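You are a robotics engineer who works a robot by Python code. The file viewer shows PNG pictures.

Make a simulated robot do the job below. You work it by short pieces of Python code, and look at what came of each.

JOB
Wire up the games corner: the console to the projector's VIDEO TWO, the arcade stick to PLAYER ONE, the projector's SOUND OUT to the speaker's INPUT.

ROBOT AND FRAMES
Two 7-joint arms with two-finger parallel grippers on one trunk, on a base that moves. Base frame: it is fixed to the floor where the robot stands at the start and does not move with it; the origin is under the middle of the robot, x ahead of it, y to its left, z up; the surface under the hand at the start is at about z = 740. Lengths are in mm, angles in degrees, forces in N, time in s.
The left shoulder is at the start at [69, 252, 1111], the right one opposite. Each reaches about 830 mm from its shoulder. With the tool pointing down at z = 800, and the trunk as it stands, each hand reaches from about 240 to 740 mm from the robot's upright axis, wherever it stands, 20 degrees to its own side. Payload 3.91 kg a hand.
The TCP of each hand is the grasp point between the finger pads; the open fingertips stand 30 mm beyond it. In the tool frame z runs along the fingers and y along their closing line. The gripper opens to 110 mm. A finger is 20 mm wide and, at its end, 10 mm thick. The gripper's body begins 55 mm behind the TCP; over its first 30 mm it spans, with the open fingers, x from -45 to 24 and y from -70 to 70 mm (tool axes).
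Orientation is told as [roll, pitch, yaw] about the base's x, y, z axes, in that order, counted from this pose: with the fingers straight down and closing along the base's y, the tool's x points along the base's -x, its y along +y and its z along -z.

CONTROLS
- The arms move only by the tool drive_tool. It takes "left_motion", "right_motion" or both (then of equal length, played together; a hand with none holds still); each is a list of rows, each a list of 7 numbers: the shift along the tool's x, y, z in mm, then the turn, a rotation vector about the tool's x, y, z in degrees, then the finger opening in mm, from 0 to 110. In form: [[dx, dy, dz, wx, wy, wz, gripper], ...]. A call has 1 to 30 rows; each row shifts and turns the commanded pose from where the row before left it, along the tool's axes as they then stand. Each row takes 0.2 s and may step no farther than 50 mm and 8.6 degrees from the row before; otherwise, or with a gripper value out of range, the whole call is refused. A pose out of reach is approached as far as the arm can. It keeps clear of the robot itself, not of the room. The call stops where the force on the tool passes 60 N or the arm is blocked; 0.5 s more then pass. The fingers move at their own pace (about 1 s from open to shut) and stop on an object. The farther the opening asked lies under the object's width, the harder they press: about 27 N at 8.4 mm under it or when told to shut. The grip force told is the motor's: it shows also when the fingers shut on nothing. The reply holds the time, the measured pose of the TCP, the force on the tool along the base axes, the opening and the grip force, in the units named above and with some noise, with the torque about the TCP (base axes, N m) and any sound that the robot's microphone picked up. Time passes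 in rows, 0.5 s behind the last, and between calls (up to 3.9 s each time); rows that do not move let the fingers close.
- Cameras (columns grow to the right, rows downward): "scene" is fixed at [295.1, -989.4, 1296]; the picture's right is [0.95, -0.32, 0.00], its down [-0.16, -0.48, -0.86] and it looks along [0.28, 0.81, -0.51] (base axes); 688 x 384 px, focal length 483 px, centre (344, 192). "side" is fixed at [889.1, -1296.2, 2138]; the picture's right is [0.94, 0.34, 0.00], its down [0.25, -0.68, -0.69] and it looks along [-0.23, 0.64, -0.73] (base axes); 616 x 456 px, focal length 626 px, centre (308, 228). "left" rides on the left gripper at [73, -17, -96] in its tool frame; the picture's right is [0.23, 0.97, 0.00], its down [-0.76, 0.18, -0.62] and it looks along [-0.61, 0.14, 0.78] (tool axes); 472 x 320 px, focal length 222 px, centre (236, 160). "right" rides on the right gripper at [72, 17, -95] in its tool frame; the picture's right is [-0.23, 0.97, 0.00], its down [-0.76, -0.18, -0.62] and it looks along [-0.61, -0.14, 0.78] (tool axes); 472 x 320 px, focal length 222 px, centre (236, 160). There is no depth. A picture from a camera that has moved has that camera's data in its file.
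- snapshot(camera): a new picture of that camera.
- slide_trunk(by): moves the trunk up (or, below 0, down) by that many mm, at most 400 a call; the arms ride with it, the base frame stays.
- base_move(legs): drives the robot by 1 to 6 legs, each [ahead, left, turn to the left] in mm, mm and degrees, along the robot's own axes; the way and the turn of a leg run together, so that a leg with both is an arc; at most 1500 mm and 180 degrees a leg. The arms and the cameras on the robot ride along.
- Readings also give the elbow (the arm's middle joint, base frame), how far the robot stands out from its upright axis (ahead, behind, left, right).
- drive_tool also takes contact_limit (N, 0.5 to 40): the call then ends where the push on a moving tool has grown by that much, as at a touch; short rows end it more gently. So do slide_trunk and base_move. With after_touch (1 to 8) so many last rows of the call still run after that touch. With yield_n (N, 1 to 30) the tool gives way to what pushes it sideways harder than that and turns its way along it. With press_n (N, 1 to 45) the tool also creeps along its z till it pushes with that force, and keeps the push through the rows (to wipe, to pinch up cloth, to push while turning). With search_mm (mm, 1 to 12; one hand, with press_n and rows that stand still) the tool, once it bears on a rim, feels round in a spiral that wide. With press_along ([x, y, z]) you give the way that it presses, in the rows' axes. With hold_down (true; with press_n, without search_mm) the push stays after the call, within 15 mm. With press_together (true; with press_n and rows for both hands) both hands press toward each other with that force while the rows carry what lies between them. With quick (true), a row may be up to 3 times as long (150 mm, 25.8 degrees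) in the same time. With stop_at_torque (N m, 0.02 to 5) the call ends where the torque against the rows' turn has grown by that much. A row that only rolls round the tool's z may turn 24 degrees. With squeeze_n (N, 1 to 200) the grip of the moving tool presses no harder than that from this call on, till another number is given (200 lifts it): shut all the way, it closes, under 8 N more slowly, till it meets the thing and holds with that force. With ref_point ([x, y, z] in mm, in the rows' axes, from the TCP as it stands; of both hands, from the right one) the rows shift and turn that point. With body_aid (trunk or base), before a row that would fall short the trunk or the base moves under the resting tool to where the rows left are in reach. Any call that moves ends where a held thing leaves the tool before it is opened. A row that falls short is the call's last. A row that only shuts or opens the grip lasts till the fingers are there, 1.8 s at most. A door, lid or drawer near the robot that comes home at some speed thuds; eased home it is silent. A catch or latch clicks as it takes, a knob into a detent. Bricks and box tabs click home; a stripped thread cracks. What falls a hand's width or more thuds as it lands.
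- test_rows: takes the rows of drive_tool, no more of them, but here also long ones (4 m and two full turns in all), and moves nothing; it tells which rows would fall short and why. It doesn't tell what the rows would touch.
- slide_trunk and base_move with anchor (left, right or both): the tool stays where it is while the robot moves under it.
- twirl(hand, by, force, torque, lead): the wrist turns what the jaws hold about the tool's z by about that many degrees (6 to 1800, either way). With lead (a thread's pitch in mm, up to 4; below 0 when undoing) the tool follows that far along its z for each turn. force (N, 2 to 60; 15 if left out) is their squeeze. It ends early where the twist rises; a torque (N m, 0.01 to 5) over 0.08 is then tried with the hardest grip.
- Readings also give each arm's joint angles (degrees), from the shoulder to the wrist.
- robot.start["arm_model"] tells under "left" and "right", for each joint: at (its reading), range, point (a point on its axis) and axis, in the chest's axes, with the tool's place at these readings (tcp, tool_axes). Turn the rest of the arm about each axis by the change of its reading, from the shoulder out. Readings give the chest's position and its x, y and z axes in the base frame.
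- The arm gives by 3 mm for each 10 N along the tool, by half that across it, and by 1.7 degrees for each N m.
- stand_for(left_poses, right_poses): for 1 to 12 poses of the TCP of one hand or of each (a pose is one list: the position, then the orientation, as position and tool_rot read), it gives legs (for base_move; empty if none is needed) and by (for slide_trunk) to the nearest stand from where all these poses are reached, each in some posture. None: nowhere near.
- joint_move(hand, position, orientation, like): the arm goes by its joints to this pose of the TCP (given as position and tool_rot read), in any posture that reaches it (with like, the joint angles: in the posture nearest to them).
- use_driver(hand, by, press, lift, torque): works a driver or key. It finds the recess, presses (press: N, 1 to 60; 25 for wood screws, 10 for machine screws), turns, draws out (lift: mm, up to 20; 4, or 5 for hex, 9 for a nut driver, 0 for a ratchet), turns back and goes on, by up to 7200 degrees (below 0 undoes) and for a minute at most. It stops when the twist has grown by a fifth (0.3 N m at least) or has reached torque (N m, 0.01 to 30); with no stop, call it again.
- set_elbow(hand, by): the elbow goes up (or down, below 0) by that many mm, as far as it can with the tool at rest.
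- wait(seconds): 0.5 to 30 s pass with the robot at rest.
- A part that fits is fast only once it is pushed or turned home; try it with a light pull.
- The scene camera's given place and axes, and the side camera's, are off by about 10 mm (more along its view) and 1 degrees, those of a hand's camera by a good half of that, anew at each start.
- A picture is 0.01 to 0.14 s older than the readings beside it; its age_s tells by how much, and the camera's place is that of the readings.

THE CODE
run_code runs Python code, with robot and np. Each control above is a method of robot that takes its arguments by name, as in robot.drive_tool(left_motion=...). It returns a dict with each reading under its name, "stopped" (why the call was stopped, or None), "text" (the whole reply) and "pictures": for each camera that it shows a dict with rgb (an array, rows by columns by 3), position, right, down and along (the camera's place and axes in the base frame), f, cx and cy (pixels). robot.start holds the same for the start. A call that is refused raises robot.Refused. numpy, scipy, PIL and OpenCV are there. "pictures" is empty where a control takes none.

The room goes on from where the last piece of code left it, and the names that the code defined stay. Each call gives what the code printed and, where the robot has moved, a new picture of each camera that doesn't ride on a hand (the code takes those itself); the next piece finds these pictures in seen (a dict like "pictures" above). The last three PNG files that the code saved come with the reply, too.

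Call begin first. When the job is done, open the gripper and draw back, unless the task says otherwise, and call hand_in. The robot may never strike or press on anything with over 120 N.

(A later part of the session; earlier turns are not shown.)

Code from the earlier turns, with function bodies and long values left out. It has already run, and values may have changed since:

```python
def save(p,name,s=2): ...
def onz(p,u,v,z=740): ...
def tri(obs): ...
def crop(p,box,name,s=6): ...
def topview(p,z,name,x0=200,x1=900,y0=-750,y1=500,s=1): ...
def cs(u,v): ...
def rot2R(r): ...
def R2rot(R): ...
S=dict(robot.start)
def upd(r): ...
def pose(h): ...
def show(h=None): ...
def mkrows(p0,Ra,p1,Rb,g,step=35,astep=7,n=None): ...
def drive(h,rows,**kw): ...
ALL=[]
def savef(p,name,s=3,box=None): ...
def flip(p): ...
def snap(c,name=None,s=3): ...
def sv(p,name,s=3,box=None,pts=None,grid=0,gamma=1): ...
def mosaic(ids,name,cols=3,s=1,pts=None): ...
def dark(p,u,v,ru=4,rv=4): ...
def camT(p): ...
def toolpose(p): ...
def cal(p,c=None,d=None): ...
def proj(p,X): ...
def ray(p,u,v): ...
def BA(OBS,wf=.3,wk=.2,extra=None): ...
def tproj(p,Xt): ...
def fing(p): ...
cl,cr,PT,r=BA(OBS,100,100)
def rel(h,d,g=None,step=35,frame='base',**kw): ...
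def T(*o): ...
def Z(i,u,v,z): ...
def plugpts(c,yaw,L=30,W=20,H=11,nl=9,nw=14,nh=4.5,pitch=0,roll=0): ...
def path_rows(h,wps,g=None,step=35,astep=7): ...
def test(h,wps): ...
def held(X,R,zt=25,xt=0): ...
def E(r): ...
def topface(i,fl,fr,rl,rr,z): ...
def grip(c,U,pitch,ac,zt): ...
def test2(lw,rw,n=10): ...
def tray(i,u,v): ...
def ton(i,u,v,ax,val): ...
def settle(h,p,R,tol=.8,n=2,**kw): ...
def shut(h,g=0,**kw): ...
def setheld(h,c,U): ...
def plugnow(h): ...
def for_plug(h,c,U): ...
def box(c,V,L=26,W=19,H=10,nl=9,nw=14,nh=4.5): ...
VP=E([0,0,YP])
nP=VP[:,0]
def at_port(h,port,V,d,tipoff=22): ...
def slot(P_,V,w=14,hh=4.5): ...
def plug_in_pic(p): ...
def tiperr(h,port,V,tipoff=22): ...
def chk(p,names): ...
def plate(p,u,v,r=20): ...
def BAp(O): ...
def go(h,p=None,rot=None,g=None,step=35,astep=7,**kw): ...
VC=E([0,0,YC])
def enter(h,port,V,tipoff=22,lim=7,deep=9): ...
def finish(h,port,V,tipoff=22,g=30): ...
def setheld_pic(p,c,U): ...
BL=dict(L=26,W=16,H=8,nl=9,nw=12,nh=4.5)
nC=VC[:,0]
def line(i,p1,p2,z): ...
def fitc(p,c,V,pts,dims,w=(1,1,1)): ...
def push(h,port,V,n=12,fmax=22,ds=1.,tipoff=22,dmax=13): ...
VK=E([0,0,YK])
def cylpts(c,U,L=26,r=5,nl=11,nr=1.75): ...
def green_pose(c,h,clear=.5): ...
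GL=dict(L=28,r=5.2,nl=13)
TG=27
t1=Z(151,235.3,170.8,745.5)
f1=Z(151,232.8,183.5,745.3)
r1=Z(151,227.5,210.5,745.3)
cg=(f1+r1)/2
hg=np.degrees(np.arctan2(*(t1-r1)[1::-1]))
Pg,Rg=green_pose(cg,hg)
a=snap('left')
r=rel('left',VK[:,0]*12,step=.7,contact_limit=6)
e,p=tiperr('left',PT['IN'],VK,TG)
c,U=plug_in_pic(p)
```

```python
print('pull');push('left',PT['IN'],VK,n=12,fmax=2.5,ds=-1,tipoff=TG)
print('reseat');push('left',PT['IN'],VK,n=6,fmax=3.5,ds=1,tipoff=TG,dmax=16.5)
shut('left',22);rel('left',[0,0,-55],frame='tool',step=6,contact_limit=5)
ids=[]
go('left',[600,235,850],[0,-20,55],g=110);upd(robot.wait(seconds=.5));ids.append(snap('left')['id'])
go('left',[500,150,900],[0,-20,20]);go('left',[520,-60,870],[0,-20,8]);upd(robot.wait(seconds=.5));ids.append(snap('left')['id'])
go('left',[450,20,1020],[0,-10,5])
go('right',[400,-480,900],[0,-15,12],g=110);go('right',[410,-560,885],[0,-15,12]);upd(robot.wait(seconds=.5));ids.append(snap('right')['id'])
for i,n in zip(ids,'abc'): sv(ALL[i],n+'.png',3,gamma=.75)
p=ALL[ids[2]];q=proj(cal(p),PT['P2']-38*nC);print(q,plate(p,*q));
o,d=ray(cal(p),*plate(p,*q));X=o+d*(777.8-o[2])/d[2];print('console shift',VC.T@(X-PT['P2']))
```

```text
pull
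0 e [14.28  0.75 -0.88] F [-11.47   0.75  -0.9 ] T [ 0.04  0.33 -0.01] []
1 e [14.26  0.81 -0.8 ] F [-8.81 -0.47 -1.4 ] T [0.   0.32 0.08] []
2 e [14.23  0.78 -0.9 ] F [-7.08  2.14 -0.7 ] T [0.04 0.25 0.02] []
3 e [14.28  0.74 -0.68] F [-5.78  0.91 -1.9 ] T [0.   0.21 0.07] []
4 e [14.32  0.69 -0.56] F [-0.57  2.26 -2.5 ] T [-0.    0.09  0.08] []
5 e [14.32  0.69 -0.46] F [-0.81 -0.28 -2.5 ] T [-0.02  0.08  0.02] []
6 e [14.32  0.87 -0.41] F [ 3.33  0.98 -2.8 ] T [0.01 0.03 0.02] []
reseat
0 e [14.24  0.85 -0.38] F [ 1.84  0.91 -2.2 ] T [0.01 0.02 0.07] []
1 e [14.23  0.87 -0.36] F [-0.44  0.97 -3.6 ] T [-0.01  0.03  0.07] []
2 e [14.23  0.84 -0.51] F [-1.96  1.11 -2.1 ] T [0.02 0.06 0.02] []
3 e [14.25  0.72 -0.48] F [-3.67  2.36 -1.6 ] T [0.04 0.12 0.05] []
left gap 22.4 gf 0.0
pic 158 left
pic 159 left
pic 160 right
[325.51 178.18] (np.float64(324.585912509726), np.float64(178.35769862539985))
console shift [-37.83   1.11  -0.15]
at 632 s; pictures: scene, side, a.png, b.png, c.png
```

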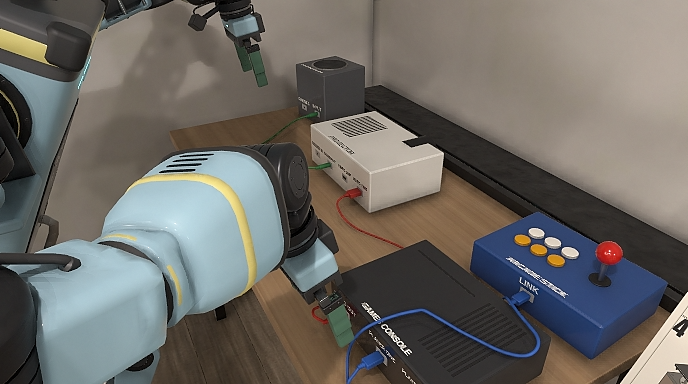

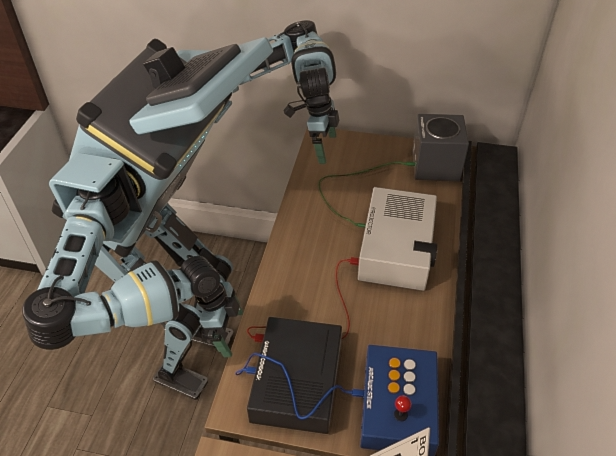

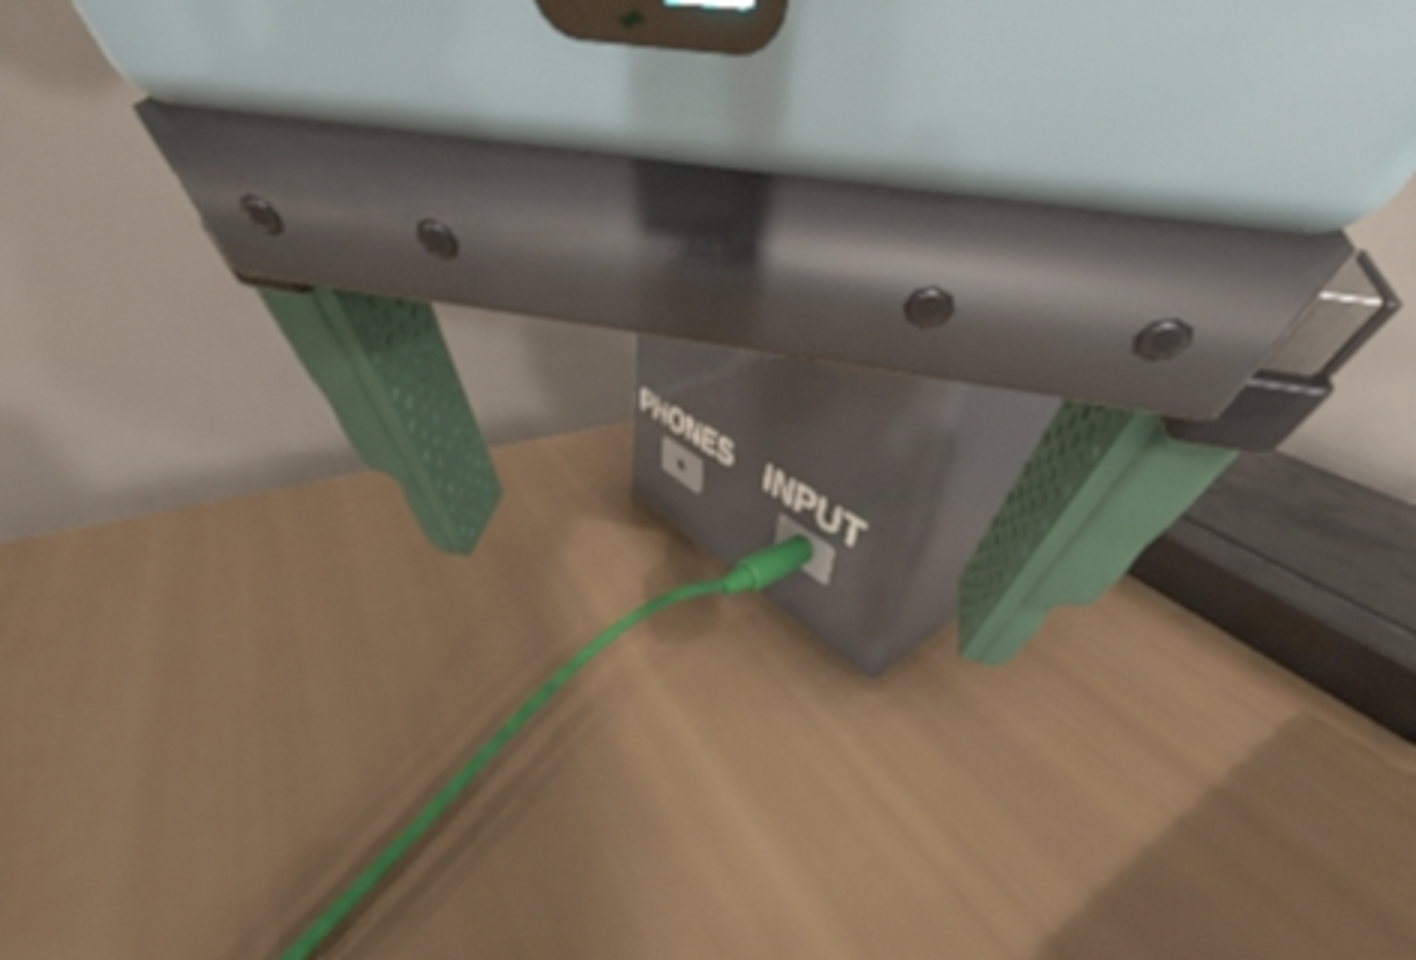

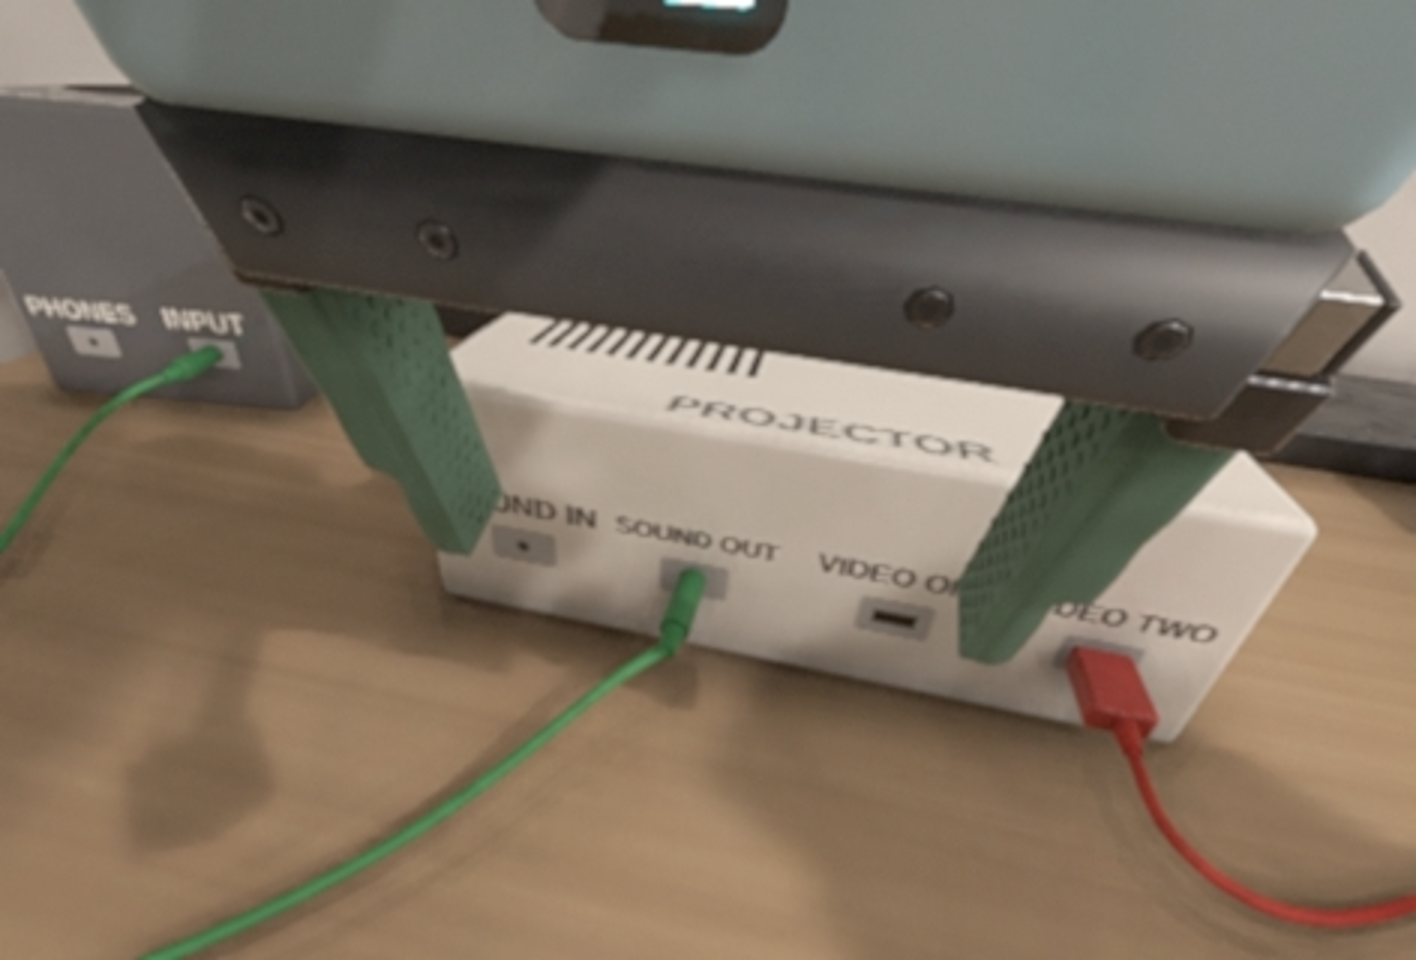

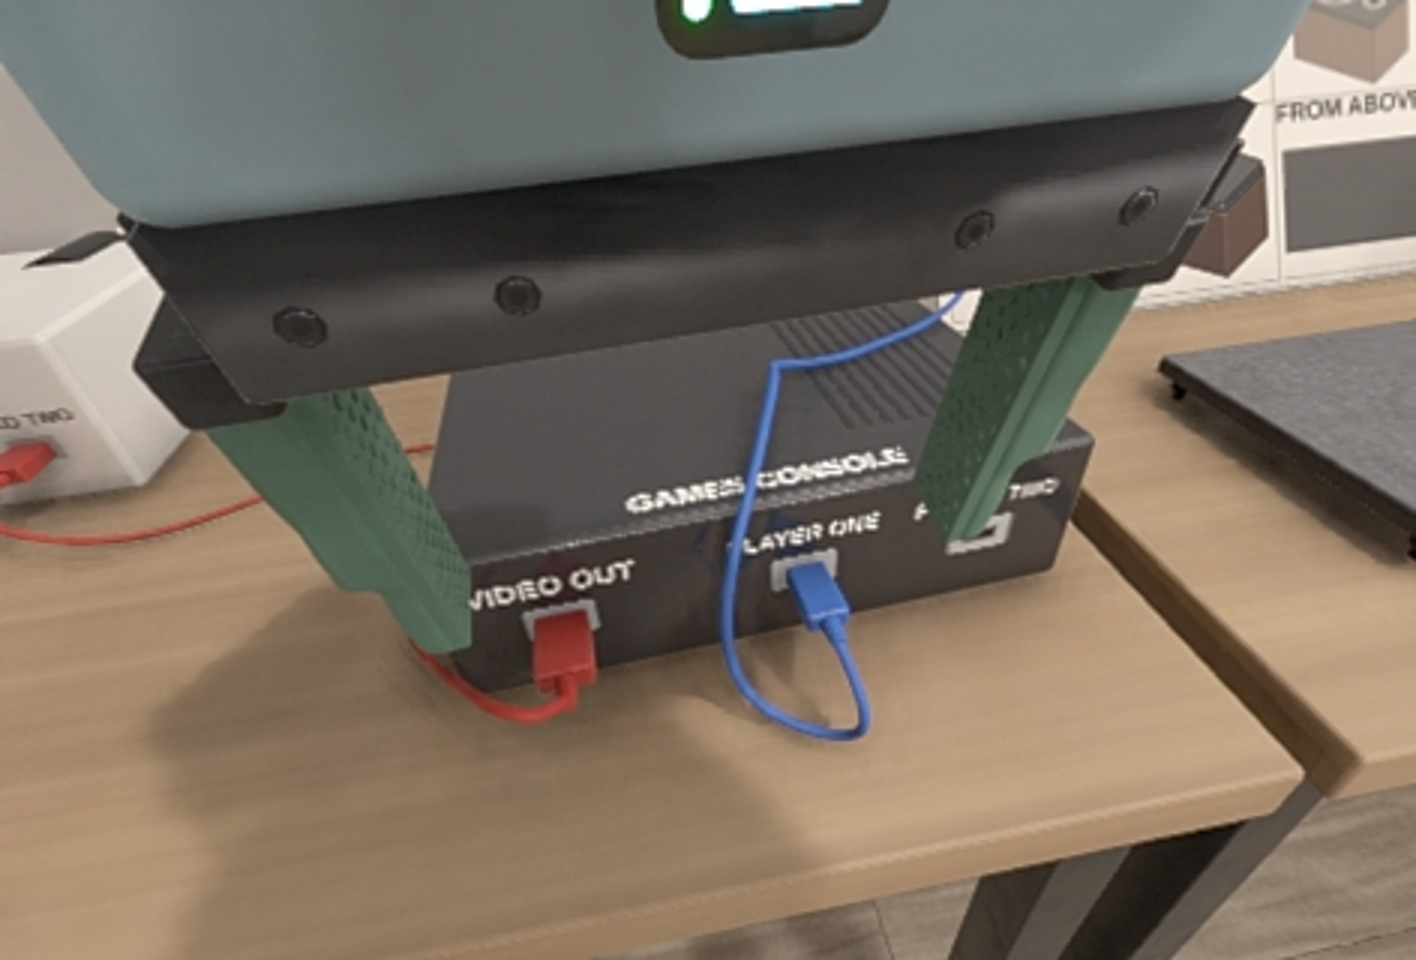

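```python
sh=VC@np.array([-37.8,1.1,0])
p=ALL[160];pts=np.vstack([box(PT['VO']+sh-nC*(22-7.6),VC)[:8],box(PT['P1']+sh-nC*(22-10),VC,**BL)[:8]])
sv(p,'a.png',9,(165,170,300,245),proj(cal(p),pts),0,.7)
p=ALL[159];pts=np.vstack([box(PT['V2']-nP*(22-8),VP)[:8],cylpts(PT['SO']-nP*(27-14),VP,**GL)[:8]])
sv(p,'b.png',7,(205,175,400,260),proj(cal(p),pts),0,.8)
go('right',[400,-470,1020],[0,-10,5])
r=upd(robot.base_move(legs=[[-150,-40,0]]));upd(robot.wait(seconds=3));show()
s=snap('scene');sv(s,'c.png',3,(230,40,688,384))
```

```text
left p [299.3, -15.4, 1019.7] r [-0.1, -10.3, 5.2] F [-1.1, 0.0, -0.3] T [0.03, 0.02, 0.03] gap 109.9 gf 0.1 elb [132.9, 253.0, 1151.3] q [129.6, 56.9, -83.9, 123.7, -86.6, 96.1, -107.4]
right p [252.2, -508.7, 1020.1] r [0.1, -10.3, 5.2] F [-0.3, 0.8, -1.2] T [0.02, -0.01, 0.02] gap 110.0 gf 0.1 elb [87.4, -791.8, 1183.2] q [143.5, 61.1, -97.4, 132.2, -81.0, 88.0, -115.1]
t 638.2 stopped None
pic 161 scene
at 638 s; pictures: scene, side, a.png, b.png, c.png
```

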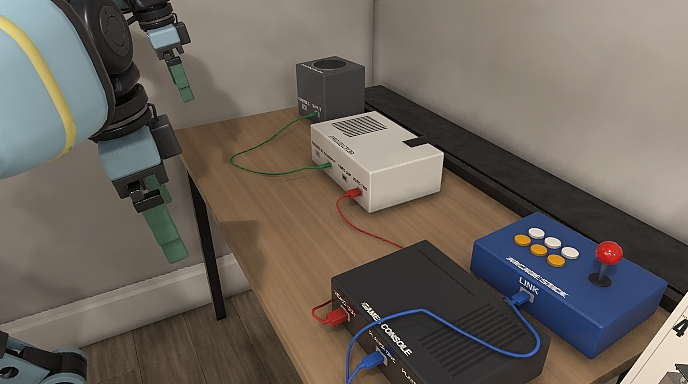

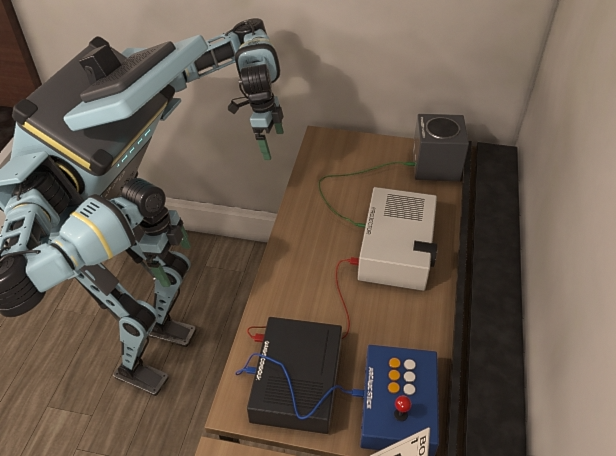

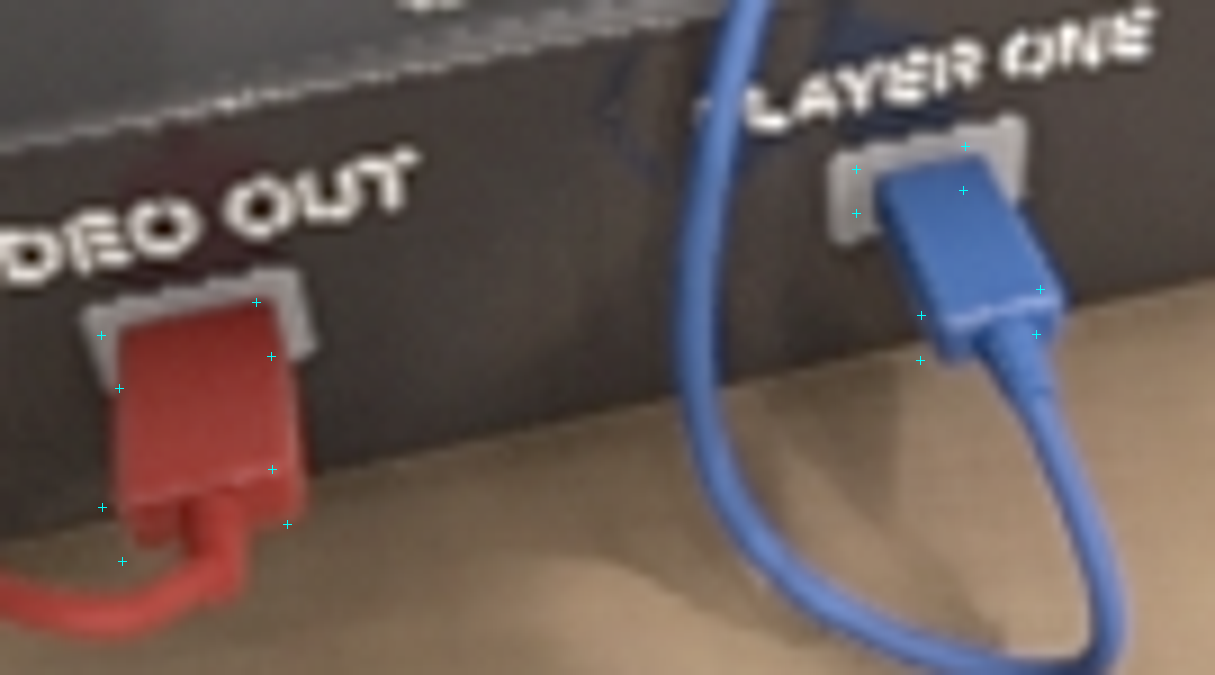

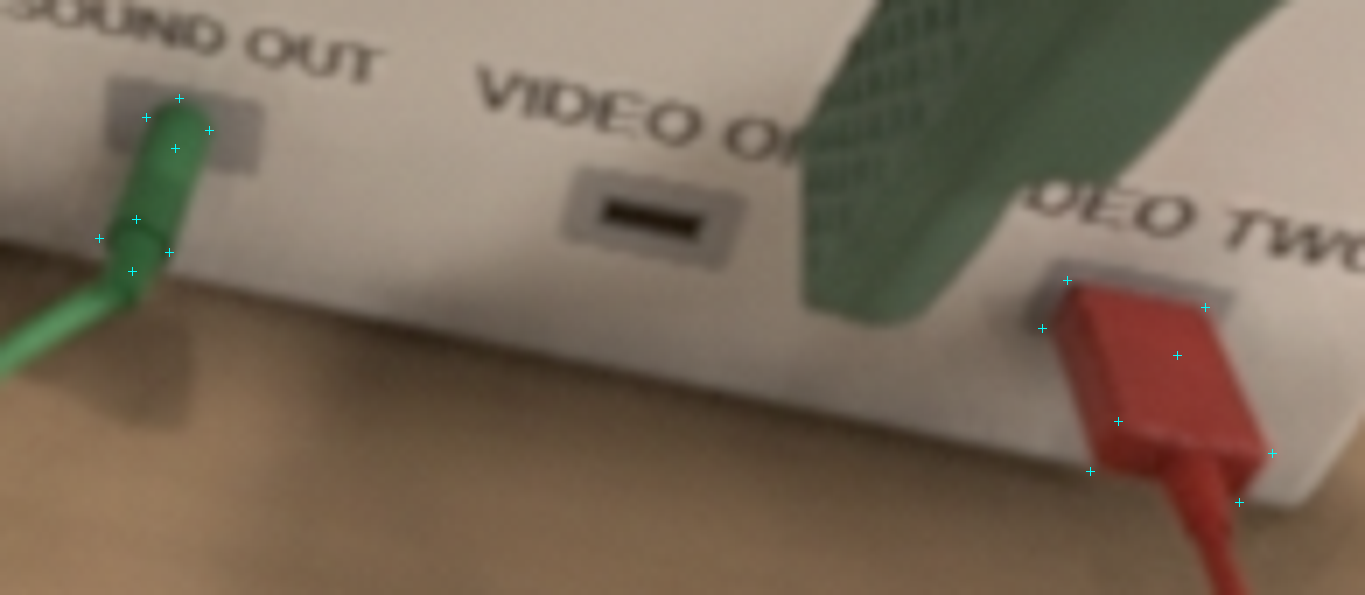

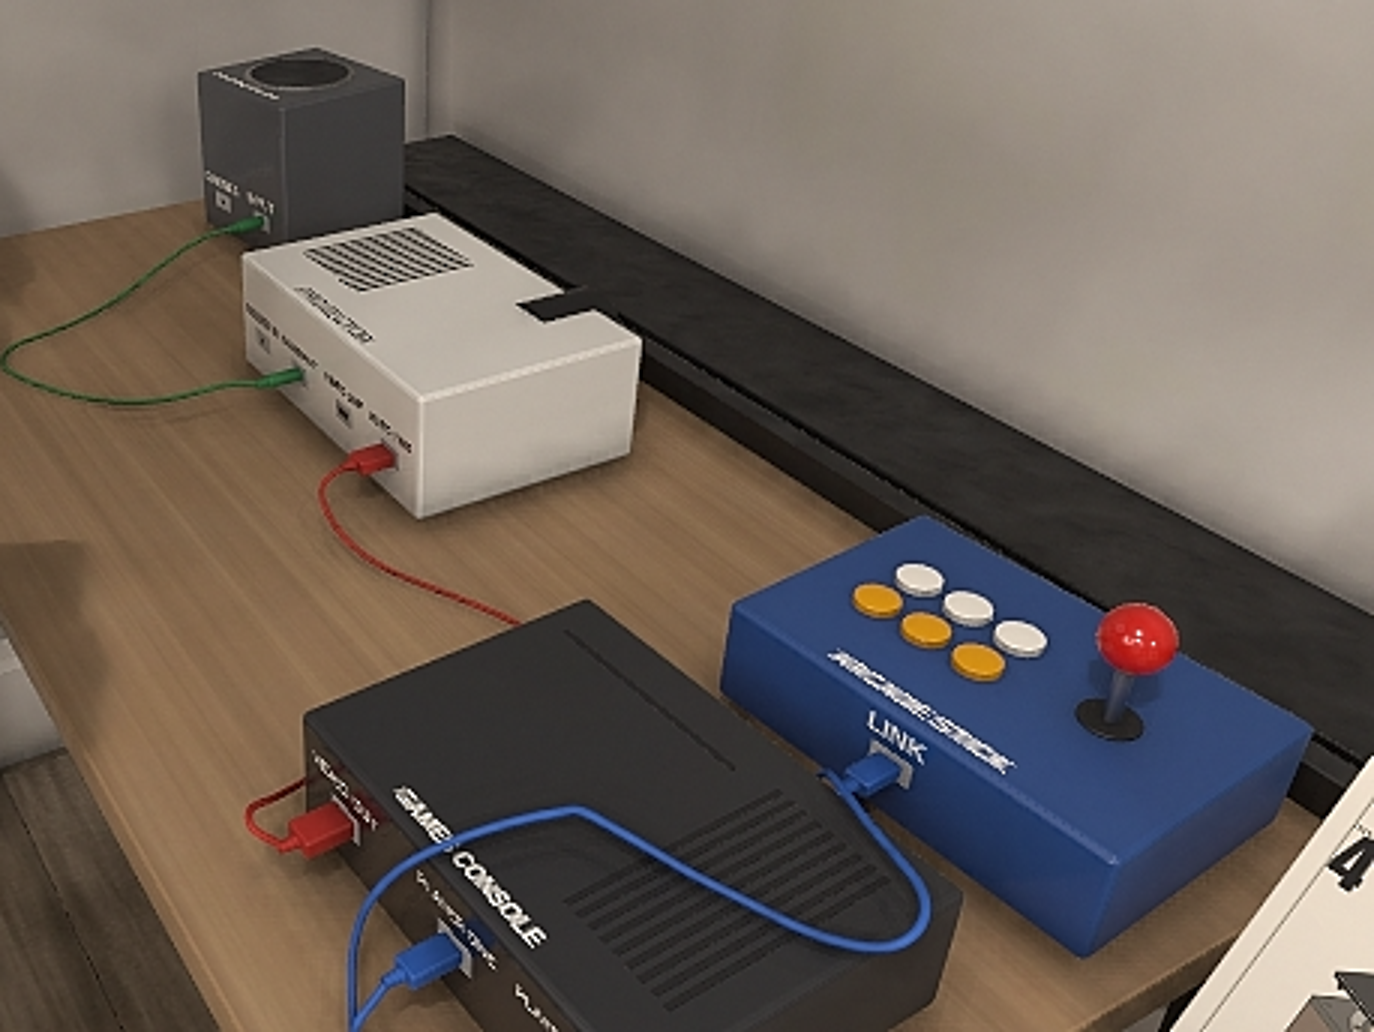

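Request:
hand_in()

```text
Handed in.
```

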